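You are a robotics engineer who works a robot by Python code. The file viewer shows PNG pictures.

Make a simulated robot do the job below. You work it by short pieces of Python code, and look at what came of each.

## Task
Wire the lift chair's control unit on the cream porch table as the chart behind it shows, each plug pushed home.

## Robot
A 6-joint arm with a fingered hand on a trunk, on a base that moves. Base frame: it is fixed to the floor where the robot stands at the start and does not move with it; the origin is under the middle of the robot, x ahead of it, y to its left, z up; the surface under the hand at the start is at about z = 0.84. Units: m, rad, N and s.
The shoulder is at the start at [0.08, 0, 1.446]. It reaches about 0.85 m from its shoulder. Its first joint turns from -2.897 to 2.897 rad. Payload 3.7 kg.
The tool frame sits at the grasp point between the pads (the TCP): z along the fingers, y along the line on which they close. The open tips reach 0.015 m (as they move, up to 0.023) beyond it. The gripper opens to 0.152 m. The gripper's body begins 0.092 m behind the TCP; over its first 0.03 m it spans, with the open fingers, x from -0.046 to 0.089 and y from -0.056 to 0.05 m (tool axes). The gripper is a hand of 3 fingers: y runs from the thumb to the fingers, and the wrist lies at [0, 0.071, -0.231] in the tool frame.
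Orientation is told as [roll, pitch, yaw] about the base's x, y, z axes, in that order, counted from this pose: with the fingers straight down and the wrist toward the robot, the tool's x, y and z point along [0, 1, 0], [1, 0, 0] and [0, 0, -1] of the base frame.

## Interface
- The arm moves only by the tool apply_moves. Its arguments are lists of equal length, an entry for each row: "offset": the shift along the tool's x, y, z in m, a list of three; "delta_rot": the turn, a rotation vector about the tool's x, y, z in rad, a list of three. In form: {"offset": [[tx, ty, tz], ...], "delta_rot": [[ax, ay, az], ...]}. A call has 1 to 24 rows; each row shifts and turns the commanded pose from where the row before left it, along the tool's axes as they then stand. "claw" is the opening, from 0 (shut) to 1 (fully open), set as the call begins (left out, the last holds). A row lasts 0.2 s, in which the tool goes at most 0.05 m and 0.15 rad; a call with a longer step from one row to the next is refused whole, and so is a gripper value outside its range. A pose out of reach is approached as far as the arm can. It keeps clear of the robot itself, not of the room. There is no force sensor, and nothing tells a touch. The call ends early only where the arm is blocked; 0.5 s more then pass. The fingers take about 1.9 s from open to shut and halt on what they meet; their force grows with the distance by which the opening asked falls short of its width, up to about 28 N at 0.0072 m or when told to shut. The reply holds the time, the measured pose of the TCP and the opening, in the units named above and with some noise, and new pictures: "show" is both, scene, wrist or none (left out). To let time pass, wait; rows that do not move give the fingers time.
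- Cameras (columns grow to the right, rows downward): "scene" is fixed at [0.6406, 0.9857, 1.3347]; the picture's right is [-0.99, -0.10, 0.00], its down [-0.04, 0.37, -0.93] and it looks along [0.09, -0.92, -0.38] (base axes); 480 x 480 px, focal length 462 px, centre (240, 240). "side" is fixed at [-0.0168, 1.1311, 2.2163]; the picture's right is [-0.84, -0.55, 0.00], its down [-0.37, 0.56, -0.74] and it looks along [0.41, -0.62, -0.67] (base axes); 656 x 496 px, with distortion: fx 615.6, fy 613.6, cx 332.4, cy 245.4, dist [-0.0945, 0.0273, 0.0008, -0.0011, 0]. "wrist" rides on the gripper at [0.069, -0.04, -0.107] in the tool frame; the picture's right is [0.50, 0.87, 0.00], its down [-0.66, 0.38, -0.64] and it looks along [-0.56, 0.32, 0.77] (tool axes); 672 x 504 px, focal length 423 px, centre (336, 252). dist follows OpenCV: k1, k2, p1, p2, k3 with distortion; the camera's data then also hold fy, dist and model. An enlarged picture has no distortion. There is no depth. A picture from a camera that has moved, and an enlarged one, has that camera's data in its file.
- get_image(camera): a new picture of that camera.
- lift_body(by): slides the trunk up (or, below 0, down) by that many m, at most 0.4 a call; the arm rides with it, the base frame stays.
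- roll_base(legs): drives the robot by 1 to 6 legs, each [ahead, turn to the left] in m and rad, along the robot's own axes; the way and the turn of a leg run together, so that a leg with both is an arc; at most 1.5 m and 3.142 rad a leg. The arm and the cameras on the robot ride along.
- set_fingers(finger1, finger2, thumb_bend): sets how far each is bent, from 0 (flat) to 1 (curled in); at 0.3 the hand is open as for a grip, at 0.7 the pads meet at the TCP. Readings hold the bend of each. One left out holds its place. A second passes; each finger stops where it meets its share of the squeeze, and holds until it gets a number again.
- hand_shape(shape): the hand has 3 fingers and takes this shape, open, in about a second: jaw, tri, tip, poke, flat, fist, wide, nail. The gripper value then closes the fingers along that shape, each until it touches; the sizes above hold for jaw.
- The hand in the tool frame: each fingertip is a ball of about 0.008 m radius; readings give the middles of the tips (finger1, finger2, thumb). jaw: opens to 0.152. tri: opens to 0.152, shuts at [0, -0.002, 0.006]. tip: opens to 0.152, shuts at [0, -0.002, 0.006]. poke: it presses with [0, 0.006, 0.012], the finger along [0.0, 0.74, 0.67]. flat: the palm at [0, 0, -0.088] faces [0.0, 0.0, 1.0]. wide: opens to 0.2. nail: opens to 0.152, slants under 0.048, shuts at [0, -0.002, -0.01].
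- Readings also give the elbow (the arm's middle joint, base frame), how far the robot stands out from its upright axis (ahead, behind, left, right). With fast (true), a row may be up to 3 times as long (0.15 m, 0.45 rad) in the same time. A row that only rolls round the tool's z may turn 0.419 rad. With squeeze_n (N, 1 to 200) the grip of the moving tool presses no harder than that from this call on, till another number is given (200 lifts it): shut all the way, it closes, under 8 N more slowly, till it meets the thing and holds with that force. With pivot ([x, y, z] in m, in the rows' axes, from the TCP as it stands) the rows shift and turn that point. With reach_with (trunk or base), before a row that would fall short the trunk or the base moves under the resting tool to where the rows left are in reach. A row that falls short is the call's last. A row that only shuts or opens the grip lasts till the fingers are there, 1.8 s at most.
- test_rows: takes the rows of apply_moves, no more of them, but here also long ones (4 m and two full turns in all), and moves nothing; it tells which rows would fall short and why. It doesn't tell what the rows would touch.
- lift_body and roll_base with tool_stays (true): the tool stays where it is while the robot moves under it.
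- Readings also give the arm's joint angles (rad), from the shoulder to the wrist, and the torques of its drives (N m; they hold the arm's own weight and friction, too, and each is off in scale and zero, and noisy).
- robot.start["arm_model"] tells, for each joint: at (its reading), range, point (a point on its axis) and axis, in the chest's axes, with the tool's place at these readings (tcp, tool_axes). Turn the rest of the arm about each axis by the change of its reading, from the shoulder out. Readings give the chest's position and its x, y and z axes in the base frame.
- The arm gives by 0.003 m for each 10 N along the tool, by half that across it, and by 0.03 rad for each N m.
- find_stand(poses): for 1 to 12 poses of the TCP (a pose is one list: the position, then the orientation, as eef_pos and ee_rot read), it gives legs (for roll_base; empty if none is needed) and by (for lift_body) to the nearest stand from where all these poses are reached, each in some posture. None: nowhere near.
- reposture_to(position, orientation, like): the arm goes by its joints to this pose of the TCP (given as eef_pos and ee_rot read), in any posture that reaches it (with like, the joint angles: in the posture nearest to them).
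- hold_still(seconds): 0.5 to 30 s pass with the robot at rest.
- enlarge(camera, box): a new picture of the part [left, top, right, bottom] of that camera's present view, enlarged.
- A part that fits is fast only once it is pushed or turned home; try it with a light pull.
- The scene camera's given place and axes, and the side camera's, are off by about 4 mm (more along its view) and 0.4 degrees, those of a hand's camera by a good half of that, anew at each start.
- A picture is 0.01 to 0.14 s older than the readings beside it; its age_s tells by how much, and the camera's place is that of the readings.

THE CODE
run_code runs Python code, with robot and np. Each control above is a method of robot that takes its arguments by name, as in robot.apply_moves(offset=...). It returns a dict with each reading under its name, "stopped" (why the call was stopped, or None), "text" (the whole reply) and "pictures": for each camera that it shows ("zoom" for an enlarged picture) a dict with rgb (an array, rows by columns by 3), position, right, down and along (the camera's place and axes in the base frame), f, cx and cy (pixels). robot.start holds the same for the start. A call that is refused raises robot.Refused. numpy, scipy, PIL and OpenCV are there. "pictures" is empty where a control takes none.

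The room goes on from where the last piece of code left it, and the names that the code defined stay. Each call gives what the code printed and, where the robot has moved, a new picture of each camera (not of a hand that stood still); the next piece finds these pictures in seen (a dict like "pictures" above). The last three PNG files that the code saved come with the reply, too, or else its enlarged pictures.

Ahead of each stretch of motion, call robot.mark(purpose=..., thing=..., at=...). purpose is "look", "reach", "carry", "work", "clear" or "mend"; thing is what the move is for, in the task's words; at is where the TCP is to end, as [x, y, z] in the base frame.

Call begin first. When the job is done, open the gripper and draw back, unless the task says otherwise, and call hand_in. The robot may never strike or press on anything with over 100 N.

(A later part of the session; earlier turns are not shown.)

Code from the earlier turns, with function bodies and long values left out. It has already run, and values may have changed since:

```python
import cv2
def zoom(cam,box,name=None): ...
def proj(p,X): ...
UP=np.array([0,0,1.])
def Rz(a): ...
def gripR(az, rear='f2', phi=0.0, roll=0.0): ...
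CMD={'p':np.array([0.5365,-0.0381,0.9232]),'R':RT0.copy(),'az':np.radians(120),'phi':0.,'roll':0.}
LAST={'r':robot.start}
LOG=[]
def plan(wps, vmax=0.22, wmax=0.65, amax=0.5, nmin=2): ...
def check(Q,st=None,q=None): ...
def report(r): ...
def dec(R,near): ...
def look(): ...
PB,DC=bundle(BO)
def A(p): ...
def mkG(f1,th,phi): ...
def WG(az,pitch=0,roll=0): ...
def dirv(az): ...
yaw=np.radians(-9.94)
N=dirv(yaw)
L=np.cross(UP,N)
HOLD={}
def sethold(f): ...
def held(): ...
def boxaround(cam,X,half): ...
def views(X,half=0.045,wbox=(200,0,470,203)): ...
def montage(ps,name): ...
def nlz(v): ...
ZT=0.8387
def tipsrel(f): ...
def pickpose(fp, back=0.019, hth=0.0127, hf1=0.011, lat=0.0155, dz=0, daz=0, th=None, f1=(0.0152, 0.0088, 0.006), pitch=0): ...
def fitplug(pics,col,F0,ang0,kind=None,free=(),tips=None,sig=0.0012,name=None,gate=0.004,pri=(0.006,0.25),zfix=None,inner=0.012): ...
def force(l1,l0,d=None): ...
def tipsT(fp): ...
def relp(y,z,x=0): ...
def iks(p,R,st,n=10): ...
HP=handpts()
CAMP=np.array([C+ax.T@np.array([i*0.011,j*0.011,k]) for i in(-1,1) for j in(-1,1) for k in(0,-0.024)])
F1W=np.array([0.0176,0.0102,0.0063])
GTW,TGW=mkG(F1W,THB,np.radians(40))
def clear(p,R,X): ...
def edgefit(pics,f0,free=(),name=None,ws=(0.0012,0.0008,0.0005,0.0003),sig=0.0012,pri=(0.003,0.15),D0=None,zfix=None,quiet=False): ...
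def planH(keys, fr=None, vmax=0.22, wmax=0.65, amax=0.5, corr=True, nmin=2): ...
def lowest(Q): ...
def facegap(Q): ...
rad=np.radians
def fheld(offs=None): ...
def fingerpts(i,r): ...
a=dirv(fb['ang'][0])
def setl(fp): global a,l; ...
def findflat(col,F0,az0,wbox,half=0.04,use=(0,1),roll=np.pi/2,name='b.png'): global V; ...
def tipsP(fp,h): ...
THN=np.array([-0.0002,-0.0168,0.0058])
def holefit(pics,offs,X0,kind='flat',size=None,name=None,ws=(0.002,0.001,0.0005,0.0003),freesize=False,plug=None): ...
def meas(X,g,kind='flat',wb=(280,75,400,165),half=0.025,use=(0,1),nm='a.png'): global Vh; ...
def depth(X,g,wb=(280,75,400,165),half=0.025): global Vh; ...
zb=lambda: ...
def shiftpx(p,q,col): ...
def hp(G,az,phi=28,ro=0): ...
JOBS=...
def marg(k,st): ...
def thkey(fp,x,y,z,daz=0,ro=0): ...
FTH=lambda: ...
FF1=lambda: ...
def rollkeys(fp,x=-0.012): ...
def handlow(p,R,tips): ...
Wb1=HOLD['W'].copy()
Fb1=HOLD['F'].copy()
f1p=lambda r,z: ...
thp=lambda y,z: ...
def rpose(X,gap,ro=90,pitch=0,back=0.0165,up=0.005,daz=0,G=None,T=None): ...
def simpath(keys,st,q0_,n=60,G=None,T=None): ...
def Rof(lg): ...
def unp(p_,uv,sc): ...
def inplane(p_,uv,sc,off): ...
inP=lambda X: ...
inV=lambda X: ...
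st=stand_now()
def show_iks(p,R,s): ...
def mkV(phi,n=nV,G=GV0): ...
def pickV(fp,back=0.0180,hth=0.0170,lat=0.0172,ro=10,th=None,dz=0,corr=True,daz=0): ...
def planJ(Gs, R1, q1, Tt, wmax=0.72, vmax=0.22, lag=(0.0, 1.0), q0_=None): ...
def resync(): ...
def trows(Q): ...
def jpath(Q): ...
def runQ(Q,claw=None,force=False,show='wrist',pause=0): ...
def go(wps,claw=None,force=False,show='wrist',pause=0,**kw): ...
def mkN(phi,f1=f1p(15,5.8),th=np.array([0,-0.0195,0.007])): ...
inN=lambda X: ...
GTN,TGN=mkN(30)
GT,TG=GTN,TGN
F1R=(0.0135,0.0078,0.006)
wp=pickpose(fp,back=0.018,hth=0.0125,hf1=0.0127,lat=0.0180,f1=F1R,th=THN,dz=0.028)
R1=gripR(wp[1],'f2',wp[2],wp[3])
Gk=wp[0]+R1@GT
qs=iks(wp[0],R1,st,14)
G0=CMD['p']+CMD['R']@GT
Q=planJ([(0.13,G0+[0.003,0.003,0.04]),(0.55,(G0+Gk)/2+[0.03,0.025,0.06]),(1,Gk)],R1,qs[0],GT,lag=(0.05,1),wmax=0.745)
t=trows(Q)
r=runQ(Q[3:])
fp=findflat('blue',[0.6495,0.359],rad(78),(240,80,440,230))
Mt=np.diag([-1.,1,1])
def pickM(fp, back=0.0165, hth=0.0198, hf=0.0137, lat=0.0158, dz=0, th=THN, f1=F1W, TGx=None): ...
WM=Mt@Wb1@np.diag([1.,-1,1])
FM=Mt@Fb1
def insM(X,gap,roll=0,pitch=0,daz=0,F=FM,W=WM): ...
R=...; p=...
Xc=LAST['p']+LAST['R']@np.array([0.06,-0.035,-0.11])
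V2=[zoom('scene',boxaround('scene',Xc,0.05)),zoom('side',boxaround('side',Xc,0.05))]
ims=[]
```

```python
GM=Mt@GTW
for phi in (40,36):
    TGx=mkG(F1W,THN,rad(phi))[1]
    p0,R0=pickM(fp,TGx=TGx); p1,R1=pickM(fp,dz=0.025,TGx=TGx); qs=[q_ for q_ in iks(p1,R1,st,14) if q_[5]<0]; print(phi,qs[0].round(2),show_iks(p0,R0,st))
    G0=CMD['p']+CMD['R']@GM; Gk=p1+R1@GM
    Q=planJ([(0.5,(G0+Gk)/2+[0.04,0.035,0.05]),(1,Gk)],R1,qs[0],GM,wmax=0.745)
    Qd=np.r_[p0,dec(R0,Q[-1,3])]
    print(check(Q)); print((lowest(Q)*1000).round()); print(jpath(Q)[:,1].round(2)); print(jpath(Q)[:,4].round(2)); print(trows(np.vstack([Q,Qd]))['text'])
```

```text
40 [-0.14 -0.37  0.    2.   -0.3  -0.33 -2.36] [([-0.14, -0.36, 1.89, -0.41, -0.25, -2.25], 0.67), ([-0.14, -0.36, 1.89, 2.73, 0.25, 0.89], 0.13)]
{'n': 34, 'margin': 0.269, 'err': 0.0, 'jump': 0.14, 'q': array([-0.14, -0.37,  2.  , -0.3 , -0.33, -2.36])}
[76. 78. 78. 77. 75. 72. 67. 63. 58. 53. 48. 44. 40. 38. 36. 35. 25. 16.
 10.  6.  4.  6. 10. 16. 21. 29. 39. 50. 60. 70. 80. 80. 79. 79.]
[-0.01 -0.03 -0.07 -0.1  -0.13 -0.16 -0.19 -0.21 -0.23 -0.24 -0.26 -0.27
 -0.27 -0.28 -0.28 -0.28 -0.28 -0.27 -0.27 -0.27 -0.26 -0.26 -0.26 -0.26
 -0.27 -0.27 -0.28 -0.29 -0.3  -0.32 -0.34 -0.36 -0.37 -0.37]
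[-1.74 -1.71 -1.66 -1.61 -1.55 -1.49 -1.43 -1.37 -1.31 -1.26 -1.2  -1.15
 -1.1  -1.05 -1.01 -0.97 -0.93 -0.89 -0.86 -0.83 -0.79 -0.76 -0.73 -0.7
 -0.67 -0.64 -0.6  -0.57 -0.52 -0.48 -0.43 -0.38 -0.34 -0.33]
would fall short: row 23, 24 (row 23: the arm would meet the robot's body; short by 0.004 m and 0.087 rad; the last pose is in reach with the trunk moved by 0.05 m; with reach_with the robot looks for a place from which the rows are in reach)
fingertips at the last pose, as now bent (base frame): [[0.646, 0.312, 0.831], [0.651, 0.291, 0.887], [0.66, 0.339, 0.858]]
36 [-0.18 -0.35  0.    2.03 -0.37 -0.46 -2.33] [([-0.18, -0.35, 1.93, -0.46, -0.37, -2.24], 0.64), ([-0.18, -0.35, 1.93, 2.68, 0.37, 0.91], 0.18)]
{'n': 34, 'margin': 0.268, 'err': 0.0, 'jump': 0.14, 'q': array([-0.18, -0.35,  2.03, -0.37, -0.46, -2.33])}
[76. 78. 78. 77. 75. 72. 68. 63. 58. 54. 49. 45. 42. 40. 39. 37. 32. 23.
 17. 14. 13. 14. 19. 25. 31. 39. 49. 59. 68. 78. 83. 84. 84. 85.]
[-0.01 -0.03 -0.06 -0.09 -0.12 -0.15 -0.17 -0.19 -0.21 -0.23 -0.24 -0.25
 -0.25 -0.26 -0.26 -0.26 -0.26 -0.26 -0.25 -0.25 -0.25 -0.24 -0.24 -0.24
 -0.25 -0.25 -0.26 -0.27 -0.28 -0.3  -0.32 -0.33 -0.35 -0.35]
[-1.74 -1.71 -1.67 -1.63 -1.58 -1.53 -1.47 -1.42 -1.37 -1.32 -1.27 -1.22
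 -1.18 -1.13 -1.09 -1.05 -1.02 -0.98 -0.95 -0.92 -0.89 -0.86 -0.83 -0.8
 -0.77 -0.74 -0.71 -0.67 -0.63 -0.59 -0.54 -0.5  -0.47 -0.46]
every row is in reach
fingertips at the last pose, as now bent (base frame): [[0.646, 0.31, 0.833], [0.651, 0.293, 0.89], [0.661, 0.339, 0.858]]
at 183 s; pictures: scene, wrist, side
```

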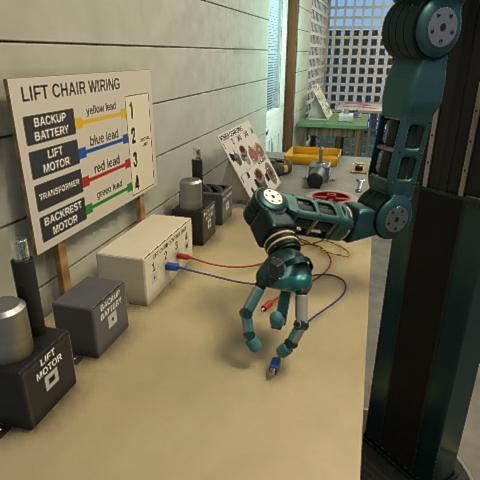

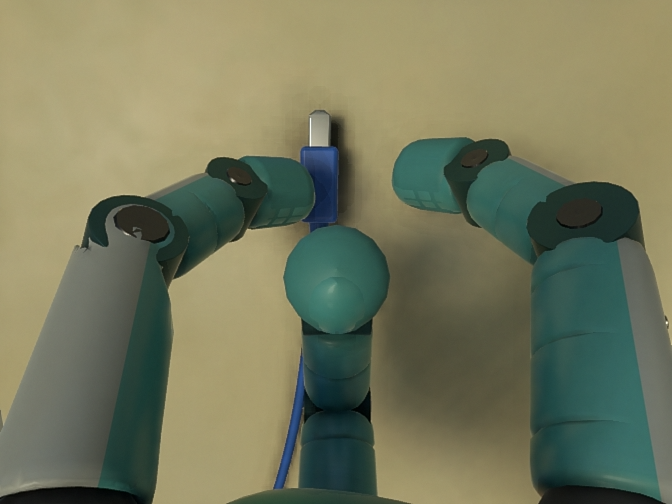

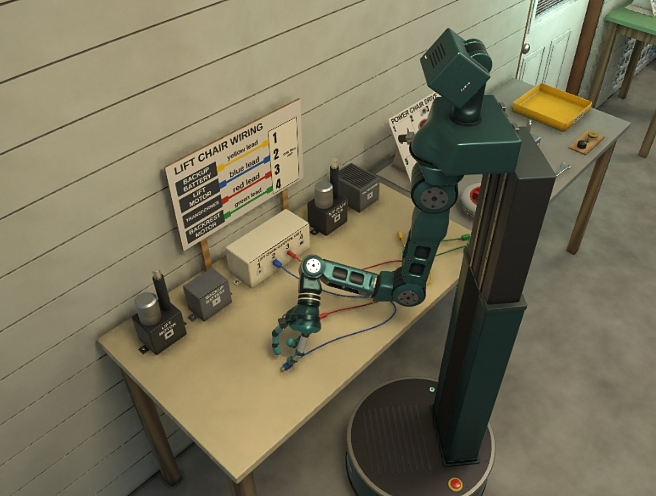

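```python
print(list(JOBS.keys()))
for back in (0,0.03,0.045):
    s=(st[0]-back*np.cos(st[2]),st[1]-back*np.sin(st[2]),st[2],st[3]); print('---',back)
    p,R=pickM(fp); print('b2',show_iks(p,R,s)[:1]); p,R=insM(PB['lm'],-0.013,-3,-5); print('lm',show_iks(p,R,s)[:1]); p,R=insM(PB['s4'],-0.013,-3,-5); print('s4',show_iks(p,R,s)[:1])
    for X in ((0.458,-0.40),(0.428,-0.38)):
        p,R=pickM(dict(F=np.array(X),ang=[rad(-122)])); print('greenM',show_iks(p,R,s))
    print({k:round(float(marg(k,s)),2) for k in JOBS})
```

```text
['b2', 'b2up', 'lm', 'lm2', 'bb', 's1', 's4', 'tr', 'red', 'yA', 'yB', 'g1', 'g2', 'bmL']
--- 0
b2 [([-0.13, -0.36, 1.89, -0.37, -0.24, -2.29], 0.67)]
lm [([0.02, 0.56, 0.82, -0.21, -0.71, -0.22], 0.78)]
s4 [([1.38, 0.19, 1.41, 0.64, -1.33, -1.76], 0.68)]
greenM [([1.63, 0.29, 1.19, -1.27, -1.78, -0.95], 0.23)]
greenM [([1.67, 0.18, 1.35, -1.29, -1.76, -1.0], 0.25)]
{'b2': 0.51, 'b2up': 0.51, 'lm': 0.49, 'lm2': 0.28, 'bb': 0.8, 's1': 0.79, 's4': 0.49, 'tr': -1.0, 'red': -1.0, 'yA': 0.7, 'yB': 0.6, 'g1': 0.19, 'g2': 0.32, 'bmL': 0.96}
--- 0.03
b2 [([-0.11, -0.28, 1.83, -0.27, -0.26, -2.4], 0.6)]
lm [([0.02, 0.79, 0.36, -0.29, -0.48, -0.12], 0.32)]
s4 [([1.3, 0.21, 1.38, 0.62, -1.27, -1.7], 0.73)]
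greenM [([1.55, 0.29, 1.19, -1.26, -1.86, -0.92], 0.15)]
greenM [([1.58, 0.17, 1.35, -1.28, -1.84, -0.98], 0.16)]
{'b2': 0.53, 'b2up': 0.6, 'lm': -1.0, 'lm2': -1.0, 'bb': 0.81, 's1': 0.88, 's4': 0.56, 'tr': -1.0, 'red': -1.0, 'yA': 0.76, 'yB': 0.67, 'g1': 0.05, 'g2': 0.17, 'bmL': 1.01}
--- 0.045
b2 [([-0.1, -0.24, 1.8, -0.23, -0.27, -2.43], 0.57)]
lm []
s4 [([1.26, 0.23, 1.36, 0.61, -1.25, -1.67], 0.76)]
greenM [([1.51, 0.29, 1.19, -1.25, -1.89, -0.91], 0.11)]
greenM [([1.54, 0.17, 1.35, -1.27, -1.88, -0.97], 0.12)]
{'b2': 0.54, 'b2up': 0.64, 'lm': -1.0, 'lm2': -1.0, 'bb': 0.81, 's1': 0.93, 's4': 0.59, 'tr': -1.0, 'red': 0.01, 'yA': 0.75, 'yB': 0.71, 'g1': -1.0, 'g2': 0.09, 'bmL': 1.04}
at 183 s; pictures: none, as the robot has not moved
```

```python
TGx=mkG(F1W,THN,rad(35))[1]
p0,R0=pickM(fp,TGx=TGx); p1,R1=pickM(fp,dz=0.025,TGx=TGx); qs=[q_ for q_ in iks(p1,R1,st,14) if q_[5]<0]
G0=CMD['p']+CMD['R']@GM; Gk=p1+R1@GM
Q=planJ([(0.6,(G0+Gk)/2+[0.04,0.035,0.08]),(1,Gk)],R1,qs[0],GM,wmax=0.745)
print(check(Q)); print((lowest(Q)*1000).round()); print(jpath(Q)[:,1].round(2)); t=trows(np.vstack([Q,np.r_[p0,dec(R0,Q[-1,3])]])); print(t['text'])
assert 'every row' in t['text'] and lowest(Q).min()>0.035
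robot.mark(purpose='mend',thing='blue lead, second plug: turn the hand for the mirrored grip',at=Q[-1,:3].tolist())
r=runQ(Q[:20],claw=0.115,show='none'); r=robot.set_fingers(finger1=1.0,finger2=0.60); report(r)
r=runQ(Q[20:])
```

```text
{'n': 34, 'margin': 0.265, 'err': 0.0, 'jump': 0.14, 'q': array([-0.19, -0.34,  2.04, -0.38, -0.49, -2.33])}
[77. 82. 86. 89. 89. 89. 87. 84. 80. 77. 74. 71. 68. 67. 67. 66. 63. 55.
 50. 48. 47. 48. 51. 56. 60. 65. 72. 79. 85. 91. 90. 88. 86. 85.]
[-0.01 -0.03 -0.06 -0.09 -0.11 -0.14 -0.16 -0.18 -0.2  -0.22 -0.23 -0.24
 -0.25 -0.25 -0.25 -0.25 -0.25 -0.24 -0.24 -0.23 -0.22 -0.22 -0.22 -0.22
 -0.22 -0.23 -0.24 -0.25 -0.27 -0.29 -0.31 -0.33 -0.34 -0.34]
every row is in reach
fingertips at the last pose, as now bent (base frame): [[0.645, 0.31, 0.834], [0.651, 0.294, 0.891], [0.66, 0.339, 0.858]]
t 187.9 stop None eef [0.6733 0.3656 0.9557] eef-cmd [-0.8 -1.5  0.1]
  bend [0.66, 0.65, 0.65] tips [[0.013, 0.0082, 0.0054], [-0.0151, 0.0086, 0.0062], [0.0001, -0.0182, 0.0066]] q [0.101, -0.239, 0.0, 2.065, 0.25, -1.061, -1.143] tau [-0.53, 2.67, 0.33, 6.15, 0.16, 0.66, 0.28]
t 189.1 stop None eef [0.673  0.3658 0.9558] eef-cmd [-1.1 -1.3  0.2]
  bend [0.9, 0.6, 0.65] tips [[-0.0186, -0.0114, -0.0263], [-0.0242, 0.0132, 0.0061], [0.0001, -0.0182, 0.0066]] q [0.099, -0.241, 0.0, 2.065, 0.25, -1.061, -1.136] tau [-0.69, 2.99, 1.18, 5.63, 0.19, 0.75, 0.24]
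t 192.3 stop None eef [0.6454 0.3316 0.8806] cam-cmd [ 0.6 -2.2 -0.5] mm rot [0.02 0.51 0.1 ] deg eef-cmd [-0.8  0.3  0.1]
  bend [1.0, 0.6, 0.36] tips [[-0.0191, -0.0106, -0.0479], [-0.0242, 0.0132, 0.0061], [0.0001, -0.0182, 0.0066]] q [-0.204, -0.349, 0.0, 2.037, -0.4, -0.496, -2.304] tau [-1.01, 2.0, 1.28, 6.76, -0.39, 0.83, 0.27]
at 192 s; pictures: scene, wrist, side
```

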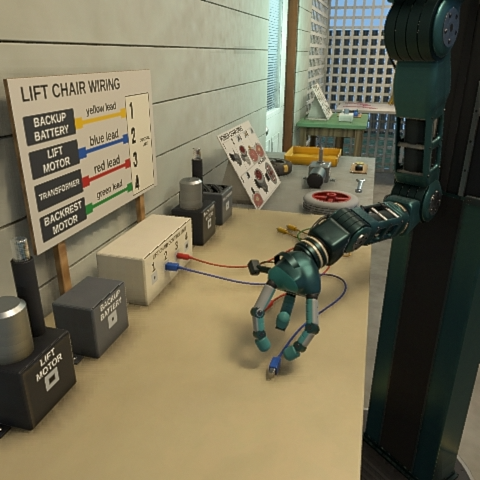

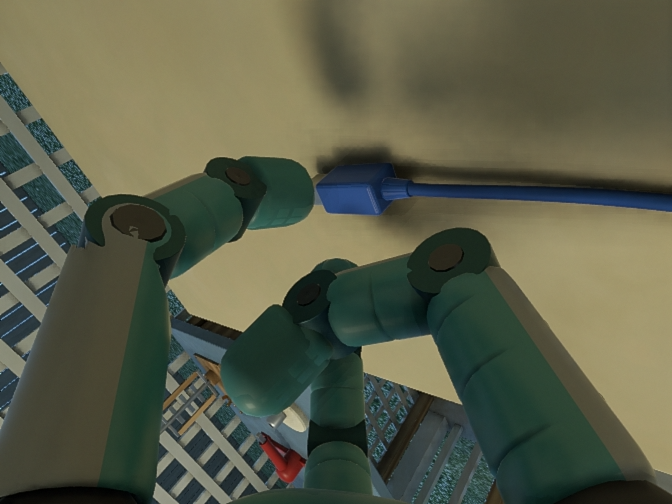

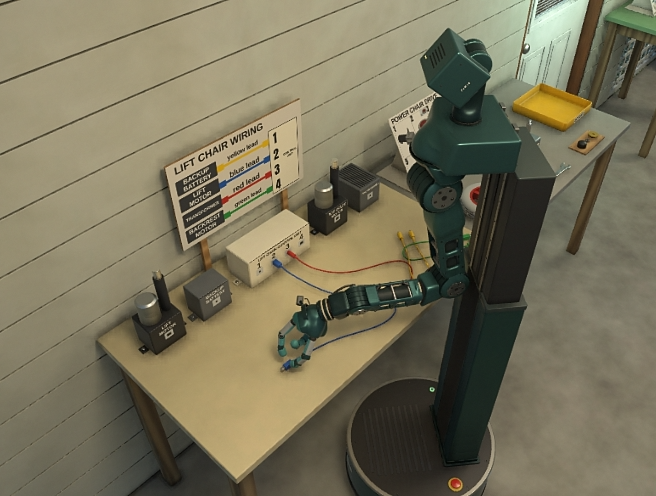

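```python
def tipsA(fp,h=0.00845):
    a_=dirv(fp['ang'][0]); l_=np.cross(UP,a_)
    for nm,t in zip(('f1','f2','th'),LAST['r']['fingertips']):
        if t[2]<-0.02: continue
        Xw=LAST['p']+LAST['R']@np.array(t); X=Xw-fp['F']; print(nm,'along %.1f left %.1f height by plug %.1f by table %.1f'%(X@a_*1000,X@l_*1000,(X[2]+h)*1000,(Xw[2]-ZT)*1000))
fpo=fp; tipsA(fpo)
V=views(fp['F']-0.012*a,half=0.04,wbox=(280,130,440,250))
fp=edgefit(V[:2],dict(fp,offs=fp['offs']),name='b.png',ws=(0.003,0.0015,0.0008,0.0004),zfix=ZT+0.00845,pri=(0.003,np.array([0.05,0.02,0.02]))); setl(fp); tipsA(fp)
```

```text
f2 along -15.9 left 21.2 height by plug 39.6 by table 39.7
th along -17.6 left -18.2 height by plug 43.9 by table 44.1
edge F [0.6477 0.36   0.8484] az,pitch,roll [77.8  0.4 89.4] offs [[0.0, -0.0], [1.6, -0.9]] {} n [248, 252]
f2 along -16.6 left 19.0 height by plug 38.5 by table 39.7
th along -18.3 left -20.5 height by plug 42.8 by table 44.1
at 192 s; pictures: b.png
```

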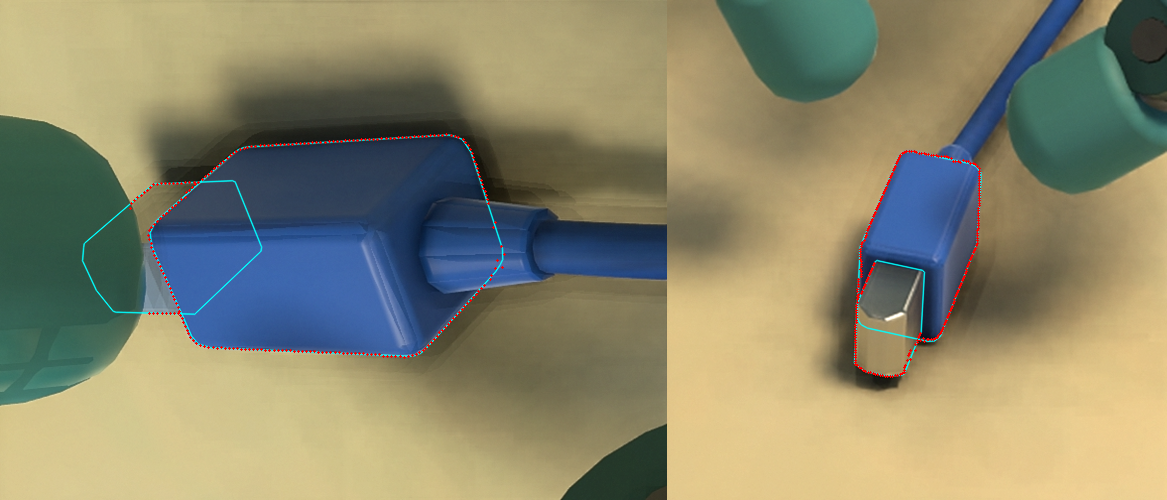

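```python
w1=relp(1.5,-8,1.4); w2=relp(1.5,-23.8,1.4)
Q=plan([w1,w2],vmax=0.06); t=trows(Q); print(t['text']); assert 'every row' in t['text']
robot.mark(purpose='reach',thing='blue lead, second plug',at=w2[0].tolist())
r=runQ(Q)
V=views(fp['F']-0.012*a,half=0.04,wbox=(270,160,430,280)); tipsA(fpo)
fp=edgefit(V[:2],dict(fp,offs=fp['offs']),name='b.png',ws=(0.003,0.0015,0.0008,0.0004),zfix=ZT+0.00845,pri=(0.003,np.array([0.05,0.02,0.02]))); setl(fp); tipsA(fp); montage(V,'a.png')
```

```text
every row is in reach
fingertips at the last pose, as now bent (base frame): [[0.632, 0.325, 0.907], [0.622, 0.351, 0.854], [0.659, 0.34, 0.859]]
t 193.3 stop None eef [0.6448 0.3318 0.8555] cam-cmd [ 0.4 -1.9 -0.2] mm rot [ 0.17 -0.01  0.1 ] deg eef-cmd [-0.2 -1.2 -1.2]
  bend [1.0, 0.6, 0.36] tips [[-0.0191, -0.0106, -0.0479], [-0.0242, 0.0132, 0.0061], [0.0001, -0.0182, 0.0066]] q [-0.22, -0.346, 0.0, 1.943, -0.522, -0.415, -2.171] tau [-0.74, 1.59, 0.87, 6.15, -0.24, 0.89, 0.19]
f2 along -14.2 left 22.9 height by plug 16.0 by table 16.1
th along -15.9 left -16.5 height by plug 20.6 by table 20.7
edge F [0.6478 0.3599 0.8484] az,pitch,roll [77.8  0.2 89.5] offs [[0.0, -0.0], [1.5, -0.9]] {} n [177, 254]
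f2 along -14.8 left 20.7 height by plug 14.8 by table 16.1
th along -16.5 left -18.6 height by plug 19.5 by table 20.7
at 193 s; pictures: scene, wrist, side, b.png, a.png
```

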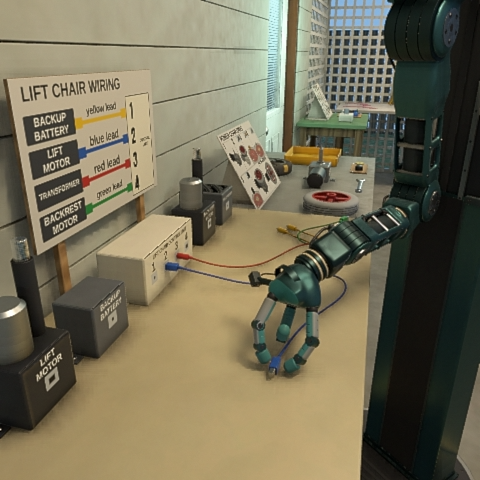

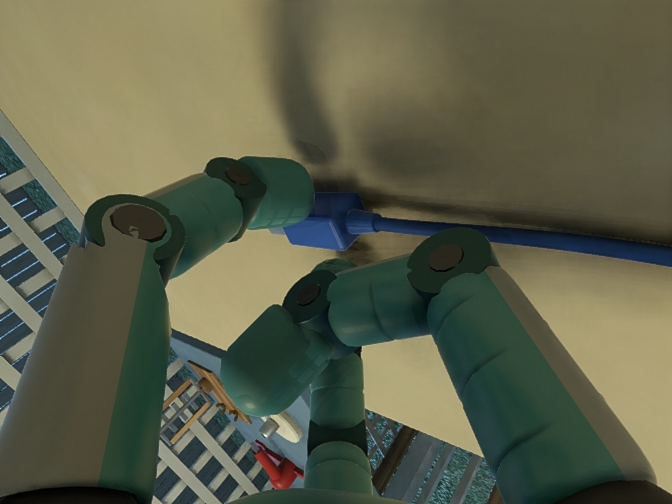

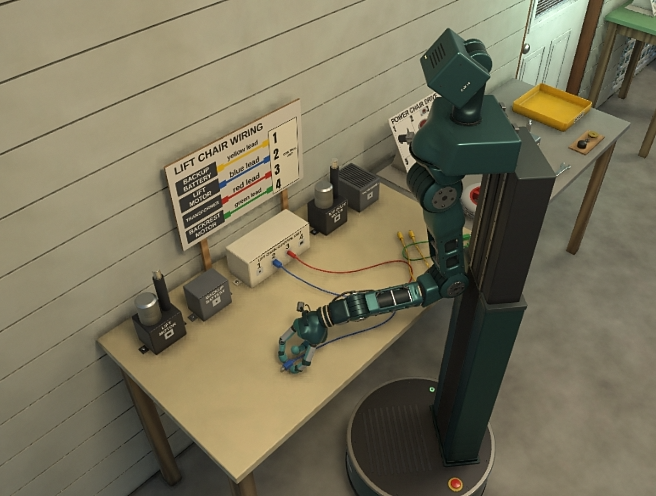

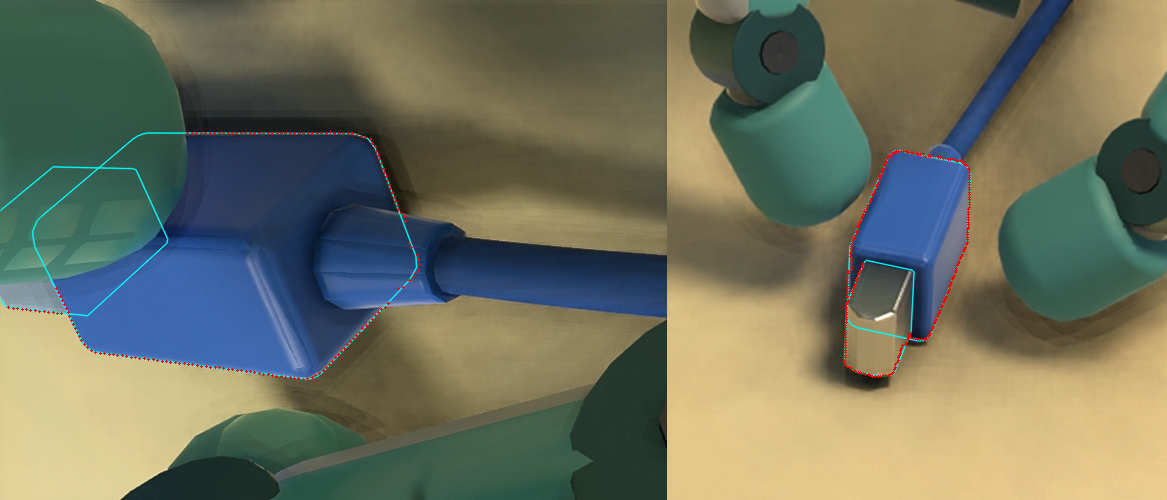

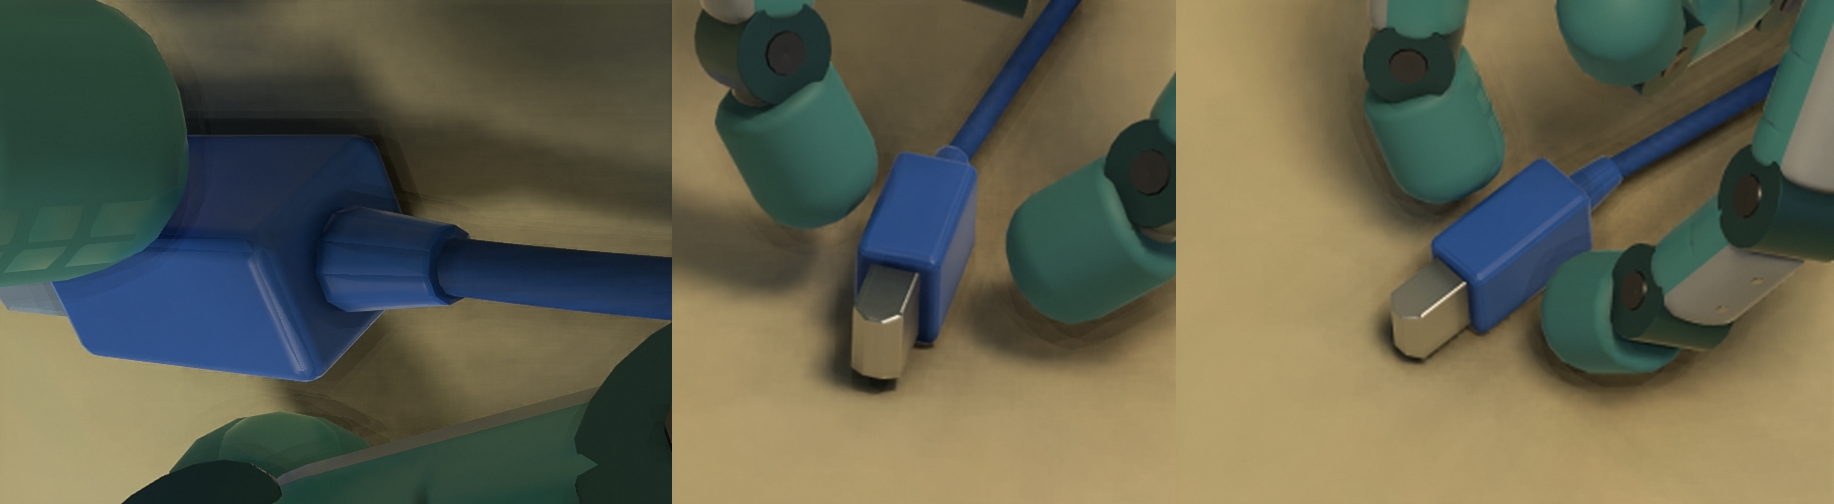

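```python
r=robot.set_fingers(finger2=0.73); report(r); look()
V=views(fp['F']-0.012*a,half=0.04,wbox=(250,140,430,275)); montage(V,'a.png'); tipsA(fpo)
```

```text
t 194.6 stop None eef [0.6446 0.3323 0.8563] eef-cmd [-0.4 -0.7 -0.4]
  bend [1.0, 0.71, 0.35] tips [[-0.0191, -0.0106, -0.0479], [-0.0054, 0.0024, 0.0041], [-0.0002, -0.0238, 0.0079]] q [-0.22, -0.346, 0.0, 1.944, -0.52, -0.415, -2.173] tau [0.41, 0.97, 1.2, 6.07, -0.29, 0.59, -0.04]
cam-cmd [ 0.2 -1.1 -0.5] rot [0.22 0.02 0.  ]
f2 along -22.3 left 3.5 height by plug 15.1 by table 15.2
th along -11.7 left -20.3 height by plug 21.9 by table 22.1
at 195 s; pictures: scene, wrist, side, a.png
```

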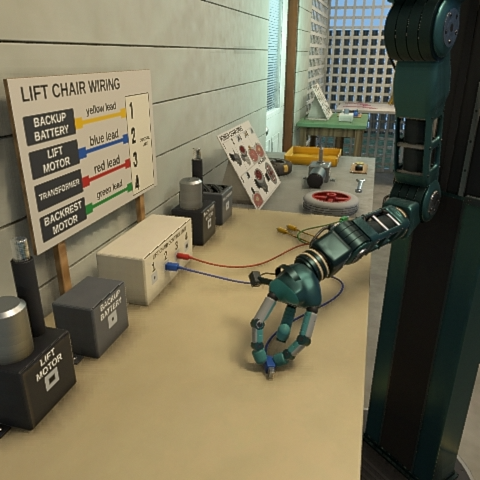

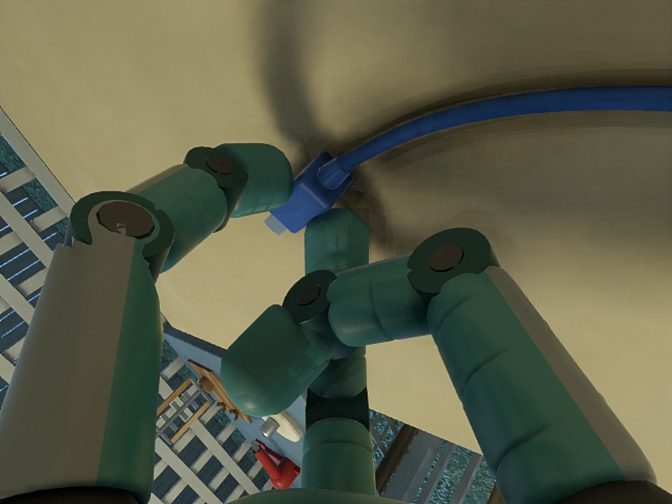

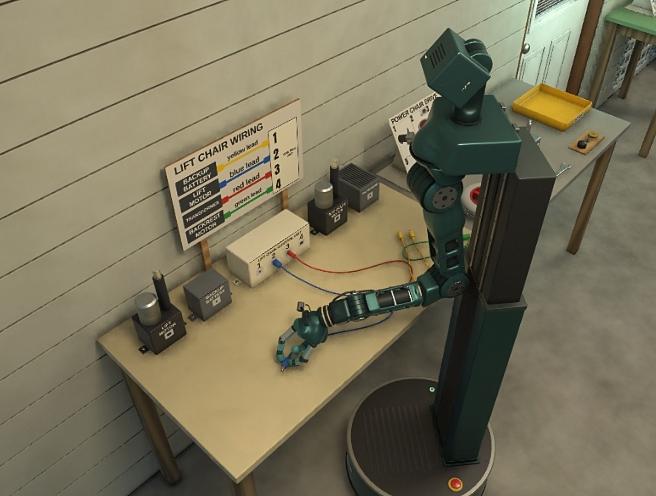

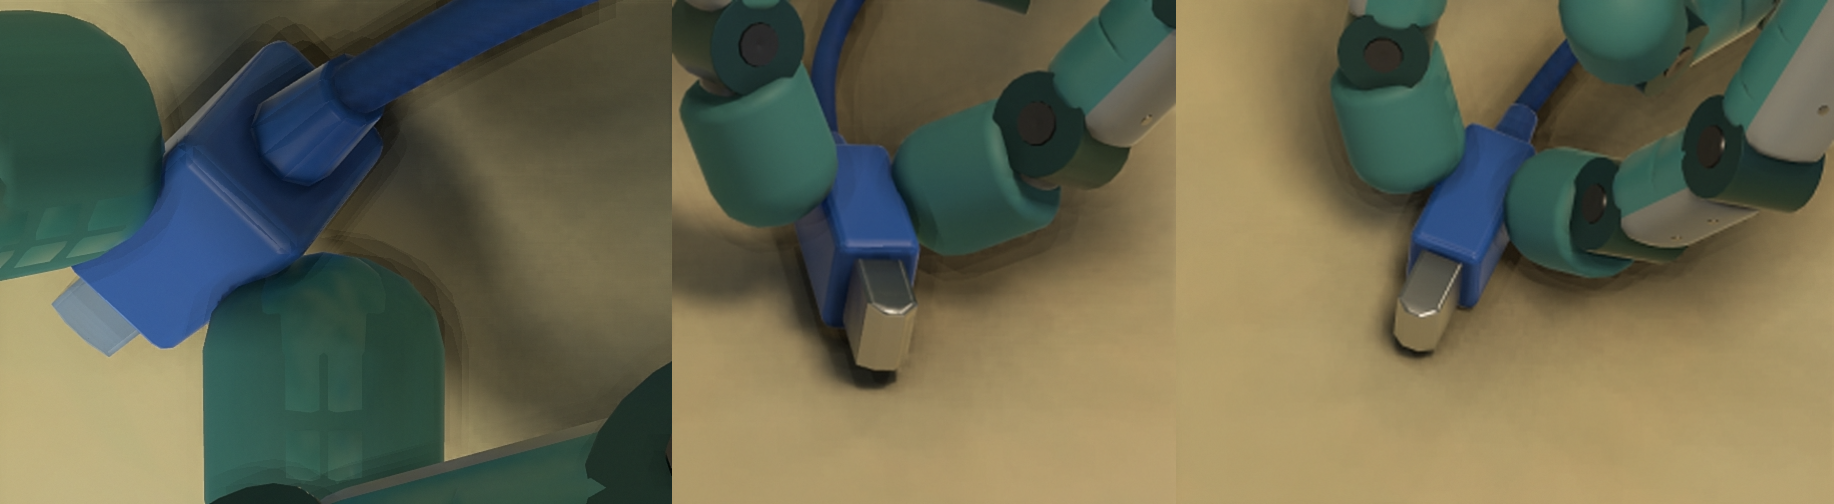

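```python
g=fitplug(V[:2],'blue',fp['F']+[0.003,-0.001,0],[rad(104),0,rad(88)],pri=(0.005,np.array([0.2,0.2,0.2])),gate=0.005,inner=0.006)
g=edgefit(V,dict(g,offs=np.vstack([g['offs'],np.zeros((1,3))])),name='b.png'); tipsrel(g); sethold(g); print(HOLD); print('b1 mirrored',WM.round(3),FM)
```

```text
fit F [0.6521 0.3582 0.8497] az,pitch,roll [103.9   0.5  83.7] offs [[-0.0, -0.0], [0.8, -1.5]] {} n [169, 215] ok True
edge F [0.6517 0.3598 0.8482] az,pitch,roll [103.9  -0.1  82.2] offs [[-0.0, 0.0], [1.1, 0.3], [-0.3, 1.1]] {} n [179, 167, 190]
f1 [-29.9  61.7 -18.4]
th [-19.9  10.9  12.6]
{'F': array([-0.016 , -0.0098,  0.023 ]), 'W': array([[-0.8844, -0.4147,  0.2141],
       [-0.0734, -0.3294, -0.9413],
       [ 0.4609, -0.8482,  0.2609]]), 'kind': 'flat', 'pin': 0.013}
b1 mirrored [[-0.787  0.49  -0.375]
 [-0.231  0.33   0.915]
 [ 0.572  0.807 -0.146]] [-0.0138 -0.0075  0.0228]
at 195 s; pictures: b.png
```

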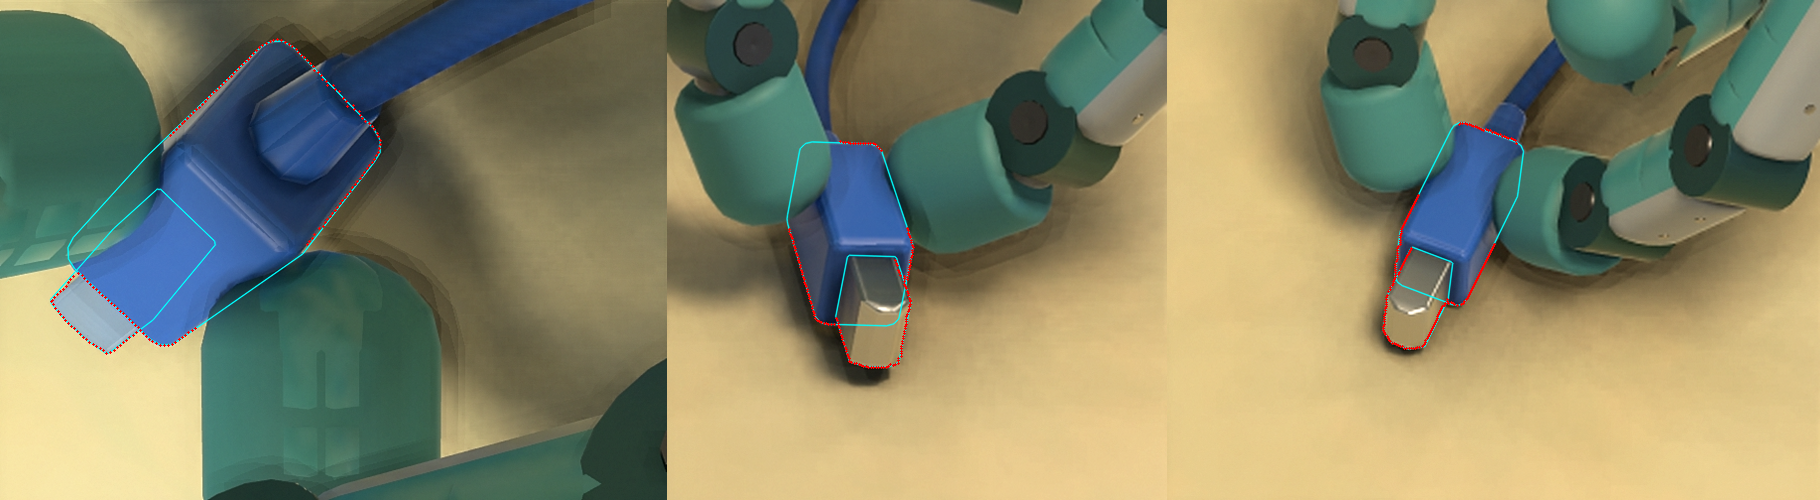

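```python
def tipsH(g):
    for nm,t in zip(('f1','f2','th'),LAST['r']['fingertips']):
        if t[2]>-0.02:
            X=LAST['p']+LAST['R']@np.array(t); print(nm,(g['W'].T@(X-g['F'])*1000).round(1),'over table %.1f'%((X[2]-ZT)*1000))
tipsH(g); REF=LOG[-1]
Gm=(np.array(LAST['r']['fingertips'][1])+LAST['r']['fingertips'][2])/2
F_,an=held(); Gw=LAST['p']+LAST['R']@Gm
Q=planH([(Gw-[0,0,0.0045],an[0],an[1],an[2]+rad(5))],fr=(Gm,HOLD['W']),vmax=0.03,wmax=0.2,nmin=3); t=trows(Q); print(t['text'],len(Q)); assert 'every row' in t['text']
robot.mark(purpose='reach',thing='blue lead, second plug: seat the pinch',at=Q[-1,:3].tolist())
r=runQ(Q); force(LOG[-1],REF)
V=views(fp['F']-0.012*a,half=0.04,wbox=(250,140,430,275))
g=edgefit(V,fheld(g['offs']),ws=(0.003,0.0015,0.0008,0.0004),sig=0.003,name='b.png'); tipsH(g)
```

```text
f2 [-19.    7.6 -14.2] over table 15.2
th [-19.9  10.9  12.6] over table 22.1
every row is in reach
fingertips at the last pose, as now bent (base frame): [[0.636, 0.326, 0.905], [0.642, 0.336, 0.851], [0.667, 0.344, 0.854]] 3
t 195.9 stop None eef [0.6445 0.3319 0.856 ] cam-cmd [ 0.7 -1.7  3. ] mm rot [ 0.38 -0.05  0.14] deg eef-cmd [-0.5 -1.1  2.8]
  bend [1.0, 0.73, 0.34] tips [[-0.0191, -0.0106, -0.0479], [-0.0018, 0.0008, 0.0018], [0.0003, -0.0263, 0.0089]] q [-0.175, -0.316, 0.0, 1.965, -0.293, -0.508, -2.365] tau [-1.08, -0.53, 1.46, 2.99, 0.09, 0.02, 0.01]
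dtau [-1.49 -1.5  -3.08  0.38 -0.57  0.05] per N along n [ 0.322  0.271  0.097 -0.158  0.043 -0.057] F(n,l,z) [-0.1  5.  -8.3] n only -3.4
edge F [0.6506 0.3597 0.8478] az,pitch,roll [98.3 -0.3 84.4] offs [[0.0, -0.0], [0.0, -0.1], [-0.5, 0.5]] {} n [170, 176, 183]
f2 [-25.2   8.1  -9.1] over table 16.4
th [-19.1   8.9  18.3] over table 19.8
at 196 s; pictures: scene, wrist, side, b.png
```

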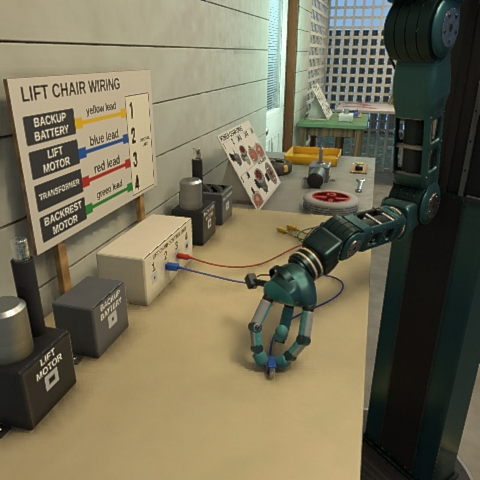

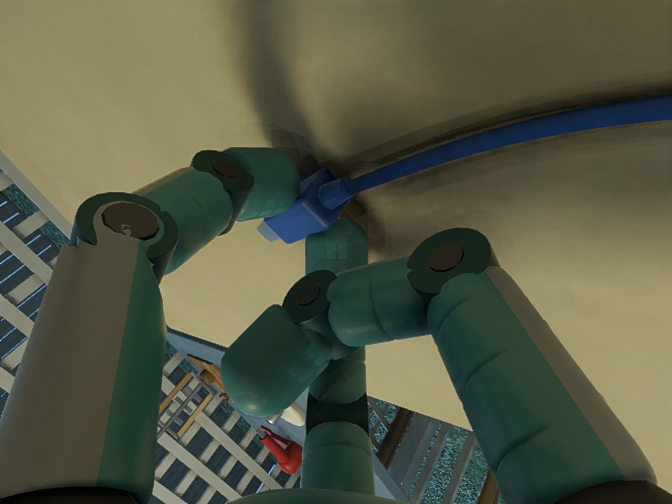

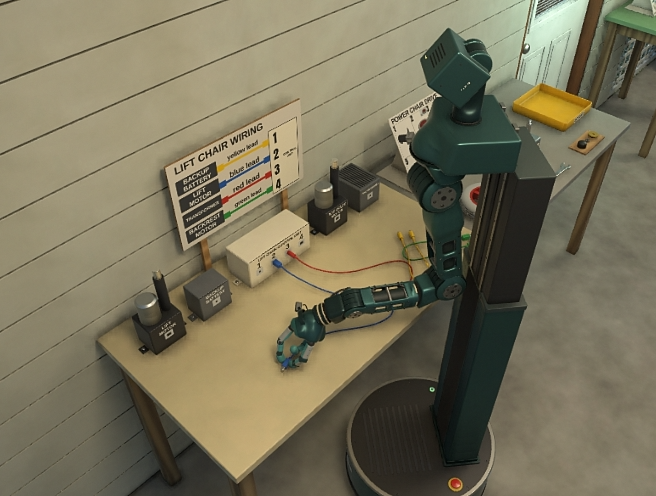

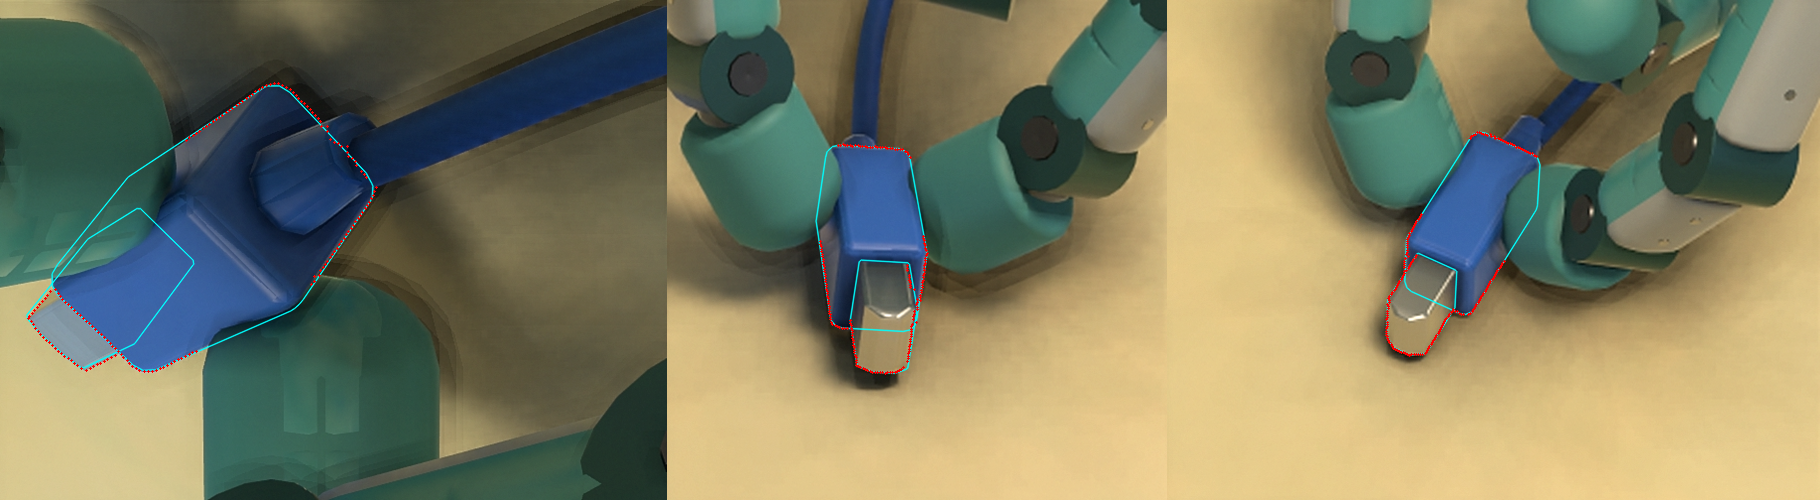

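```python
H0=dict(HOLD); sethold(g); print(HOLD['W'].round(3),HOLD['F'])
def clearM(p,R,X):
    Pt=np.vstack([HP,fingerpts(2,0.02)]); Z=(p+HP@R.T)[:,2]-ZT
    return 'knuckle/palm %.1f cam %.1f wrist %.1f hand-face %.1f'%(Z.min()*1000,((p+CAMP@R.T)[:,2].min()-ZT)*1000,((p+R@[0,0.071,-0.231])[2]-ZT-0.055)*1000,((X-(p+HP@R.T))@N).min()*1000)
for H in (H0,HOLD):
    for ro,pt in ((180,0),(177,-2),(176,-5)):
        p,R=insM(PB['lm'],-0.008,ro,pt,F=H['F'],W=H['W']); print(ro,pt,clearM(p,R,PB['lm']),show_iks(p,R,st)[:1])
F_,an=held(); tip=F_+0.013*dirv(an[0]); X=PB['lm']
Q=planH([(tip+[0.012,0.012,0.035],an[0]-rad(3),an[1],an[2]+rad(2)),(X-0.10*N-0.02*L+0.035*UP,rad(15),rad(-2),rad(155)),(X-0.018*N+0.010*UP,yaw,rad(-2),rad(177))],vmax=0.22,wmax=0.72)
print(check(Q)); print((lowest(Q)*1000).round()); print((facegap(Q)*1000).round()); print(jpath(Q)[:,[1,4]].T.round(2)); print(trows(Q)['text'])
```

```text
[[-0.854 -0.437  0.281]
 [-0.164 -0.288 -0.944]
 [ 0.494 -0.852  0.174]] [-0.0173 -0.0096  0.0227]
180 0 knuckle/palm 12.7 cam 16.0 wrist 133.1 hand-face 31.3 [([0.08, 0.56, 0.85, 0.05, -0.78, -0.46], 0.82)]
177 -2 knuckle/palm 18.0 cam 26.8 wrist 147.6 hand-face 29.5 [([0.08, 0.59, 0.87, 0.03, -0.88, -0.44], 0.83)]
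176 -5 knuckle/palm 22.4 cam 37.1 wrist 158.0 hand-face 26.5 [([0.08, 0.61, 0.86, 0.06, -0.95, -0.46], 0.82)]
180 0 knuckle/palm 4.7 cam -3.7 wrist 109.5 hand-face 31.0 [([0.06, 0.53, 0.81, -0.02, -0.61, -0.4], 0.78)]
177 -2 knuckle/palm 9.8 cam 6.7 wrist 124.8 hand-face 32.0 [([0.06, 0.54, 0.85, -0.03, -0.72, -0.4], 0.82)]
176 -5 knuckle/palm 14.0 cam 16.9 wrist 136.2 hand-face 33.4 [([0.07, 0.56, 0.87, 0.0, -0.8, -0.42], 0.83)]
{'n': 21, 'margin': 0.489, 'err': 0.0, 'jump': 0.19, 'q': array([ 0.01,  0.46,  1.03, -0.08, -0.82, -0.33])}
[ 64.  87.  97.  99. 100. 100.  98.  96.  94.  91.  87.  83.  79.  74.
  69.  63.  55.  45.  32.  19.  14.]
[206. 202. 194. 189. 185. 183. 173. 162. 152. 144. 136. 129. 122. 114.
 106.  98.  89.  81.  72.  63.  59.]
[[-0.3  -0.25 -0.16 -0.08 -0.    0.07  0.13  0.19  0.24  0.28  0.31  0.34
   0.36  0.37  0.38  0.38  0.39  0.4   0.42  0.45  0.46]
 [-0.54 -0.69 -0.88 -1.04 -1.16 -1.27 -1.35 -1.42 -1.47 -1.5  -1.52 -1.52
  -1.5  -1.47 -1.42 -1.35 -1.26 -1.14 -0.99 -0.87 -0.82]]
every row is in reach
fingertips at the last pose, as now bent (base frame): [[0.891, 0.417, 0.91], [0.913, 0.468, 0.908], [0.912, 0.465, 0.881]]
at 196 s; pictures: scene, wrist, side
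```

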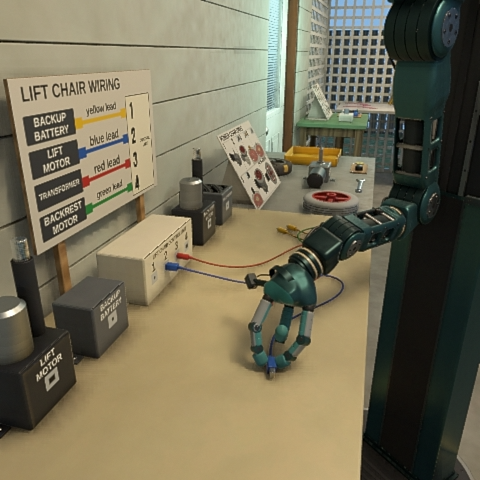

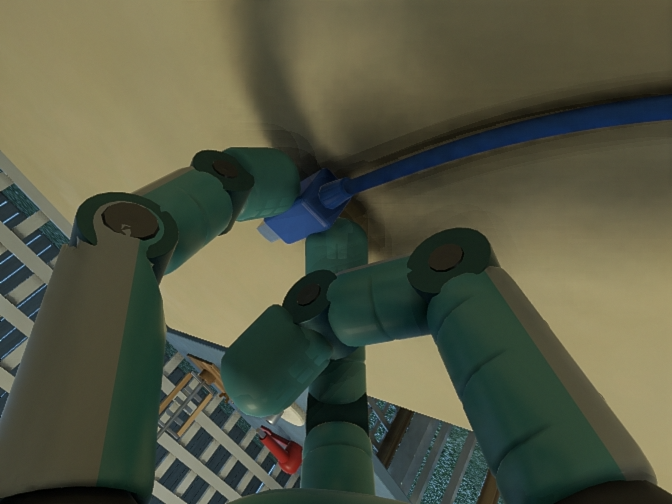

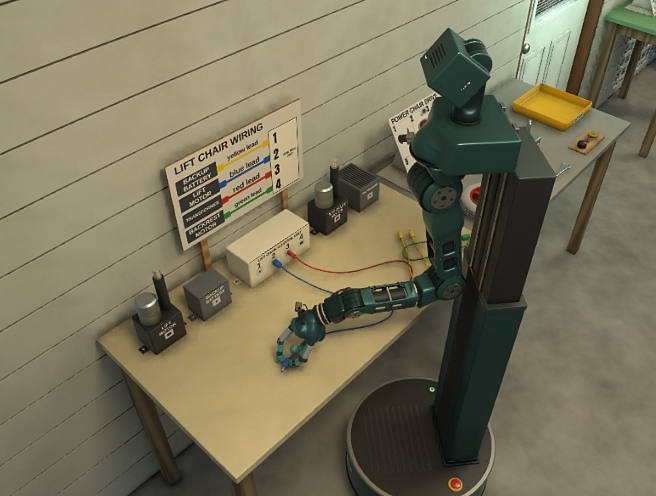

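```python
Q=planH([(tip+[0.012,0.012,0.035],an[0]-rad(3),an[1],an[2]+rad(2)),(X-0.10*N-0.02*L+0.035*UP,rad(15),rad(-2),rad(155)),(X-0.014*N+0.008*UP,yaw,rad(-2),rad(177))],vmax=0.22,wmax=0.72,corr=False)
print(len(Q),lowest(Q).min())
robot.mark(purpose='carry',thing='blue lead, plug to the lift motor',at=Q[-1,:3].tolist())
r=runQ(Q)
Vh=views(X-0.02*N,half=0.035,wbox=(200,150,380,285)); montage(Vh,'a.png')
g=edgefit(Vh,fheld(g['offs']),ws=(0.003,0.0015,0.0008,0.0004),sig=0.003,name='b.png'); tipsH(g); print(nlz(X-g['tip']))
```

```text
21 0.014731383231633255
t 200.8 stop None eef [0.9111 0.4642 0.9044] cam-cmd [ 0.5 -1.9 -1.5] mm rot [ 0.2   0.26 -0.28] deg eef-cmd [-0.7 -1.8 -1.5]
  bend [1.0, 0.81, 0.36] tips [[-0.0191, -0.0106, -0.0479], [0.0115, -0.0072, -0.0086], [-0.0001, -0.0256, 0.009]] q [0.017, 0.461, 0.0, 1.035, -0.061, -0.822, -0.344] tau [-0.48, 13.12, 1.17, 6.07, -0.08, 0.75, 0.15]
edge F [0.9421 0.4691 0.8955] az,pitch,roll [-10.   -3.5 173.3] offs [[-0.0, 0.0], [-3.7, 1.0], [-2.1, 0.5]] {} n [99, 56, 127]
f2 [-41.6  14.6   3.1] over table 57.9
th [-19.7   9.   19.5] over table 39.7
[12.007   0.324  -6.8149]
at 201 s; pictures: scene, wrist, side, a.png, b.png
```

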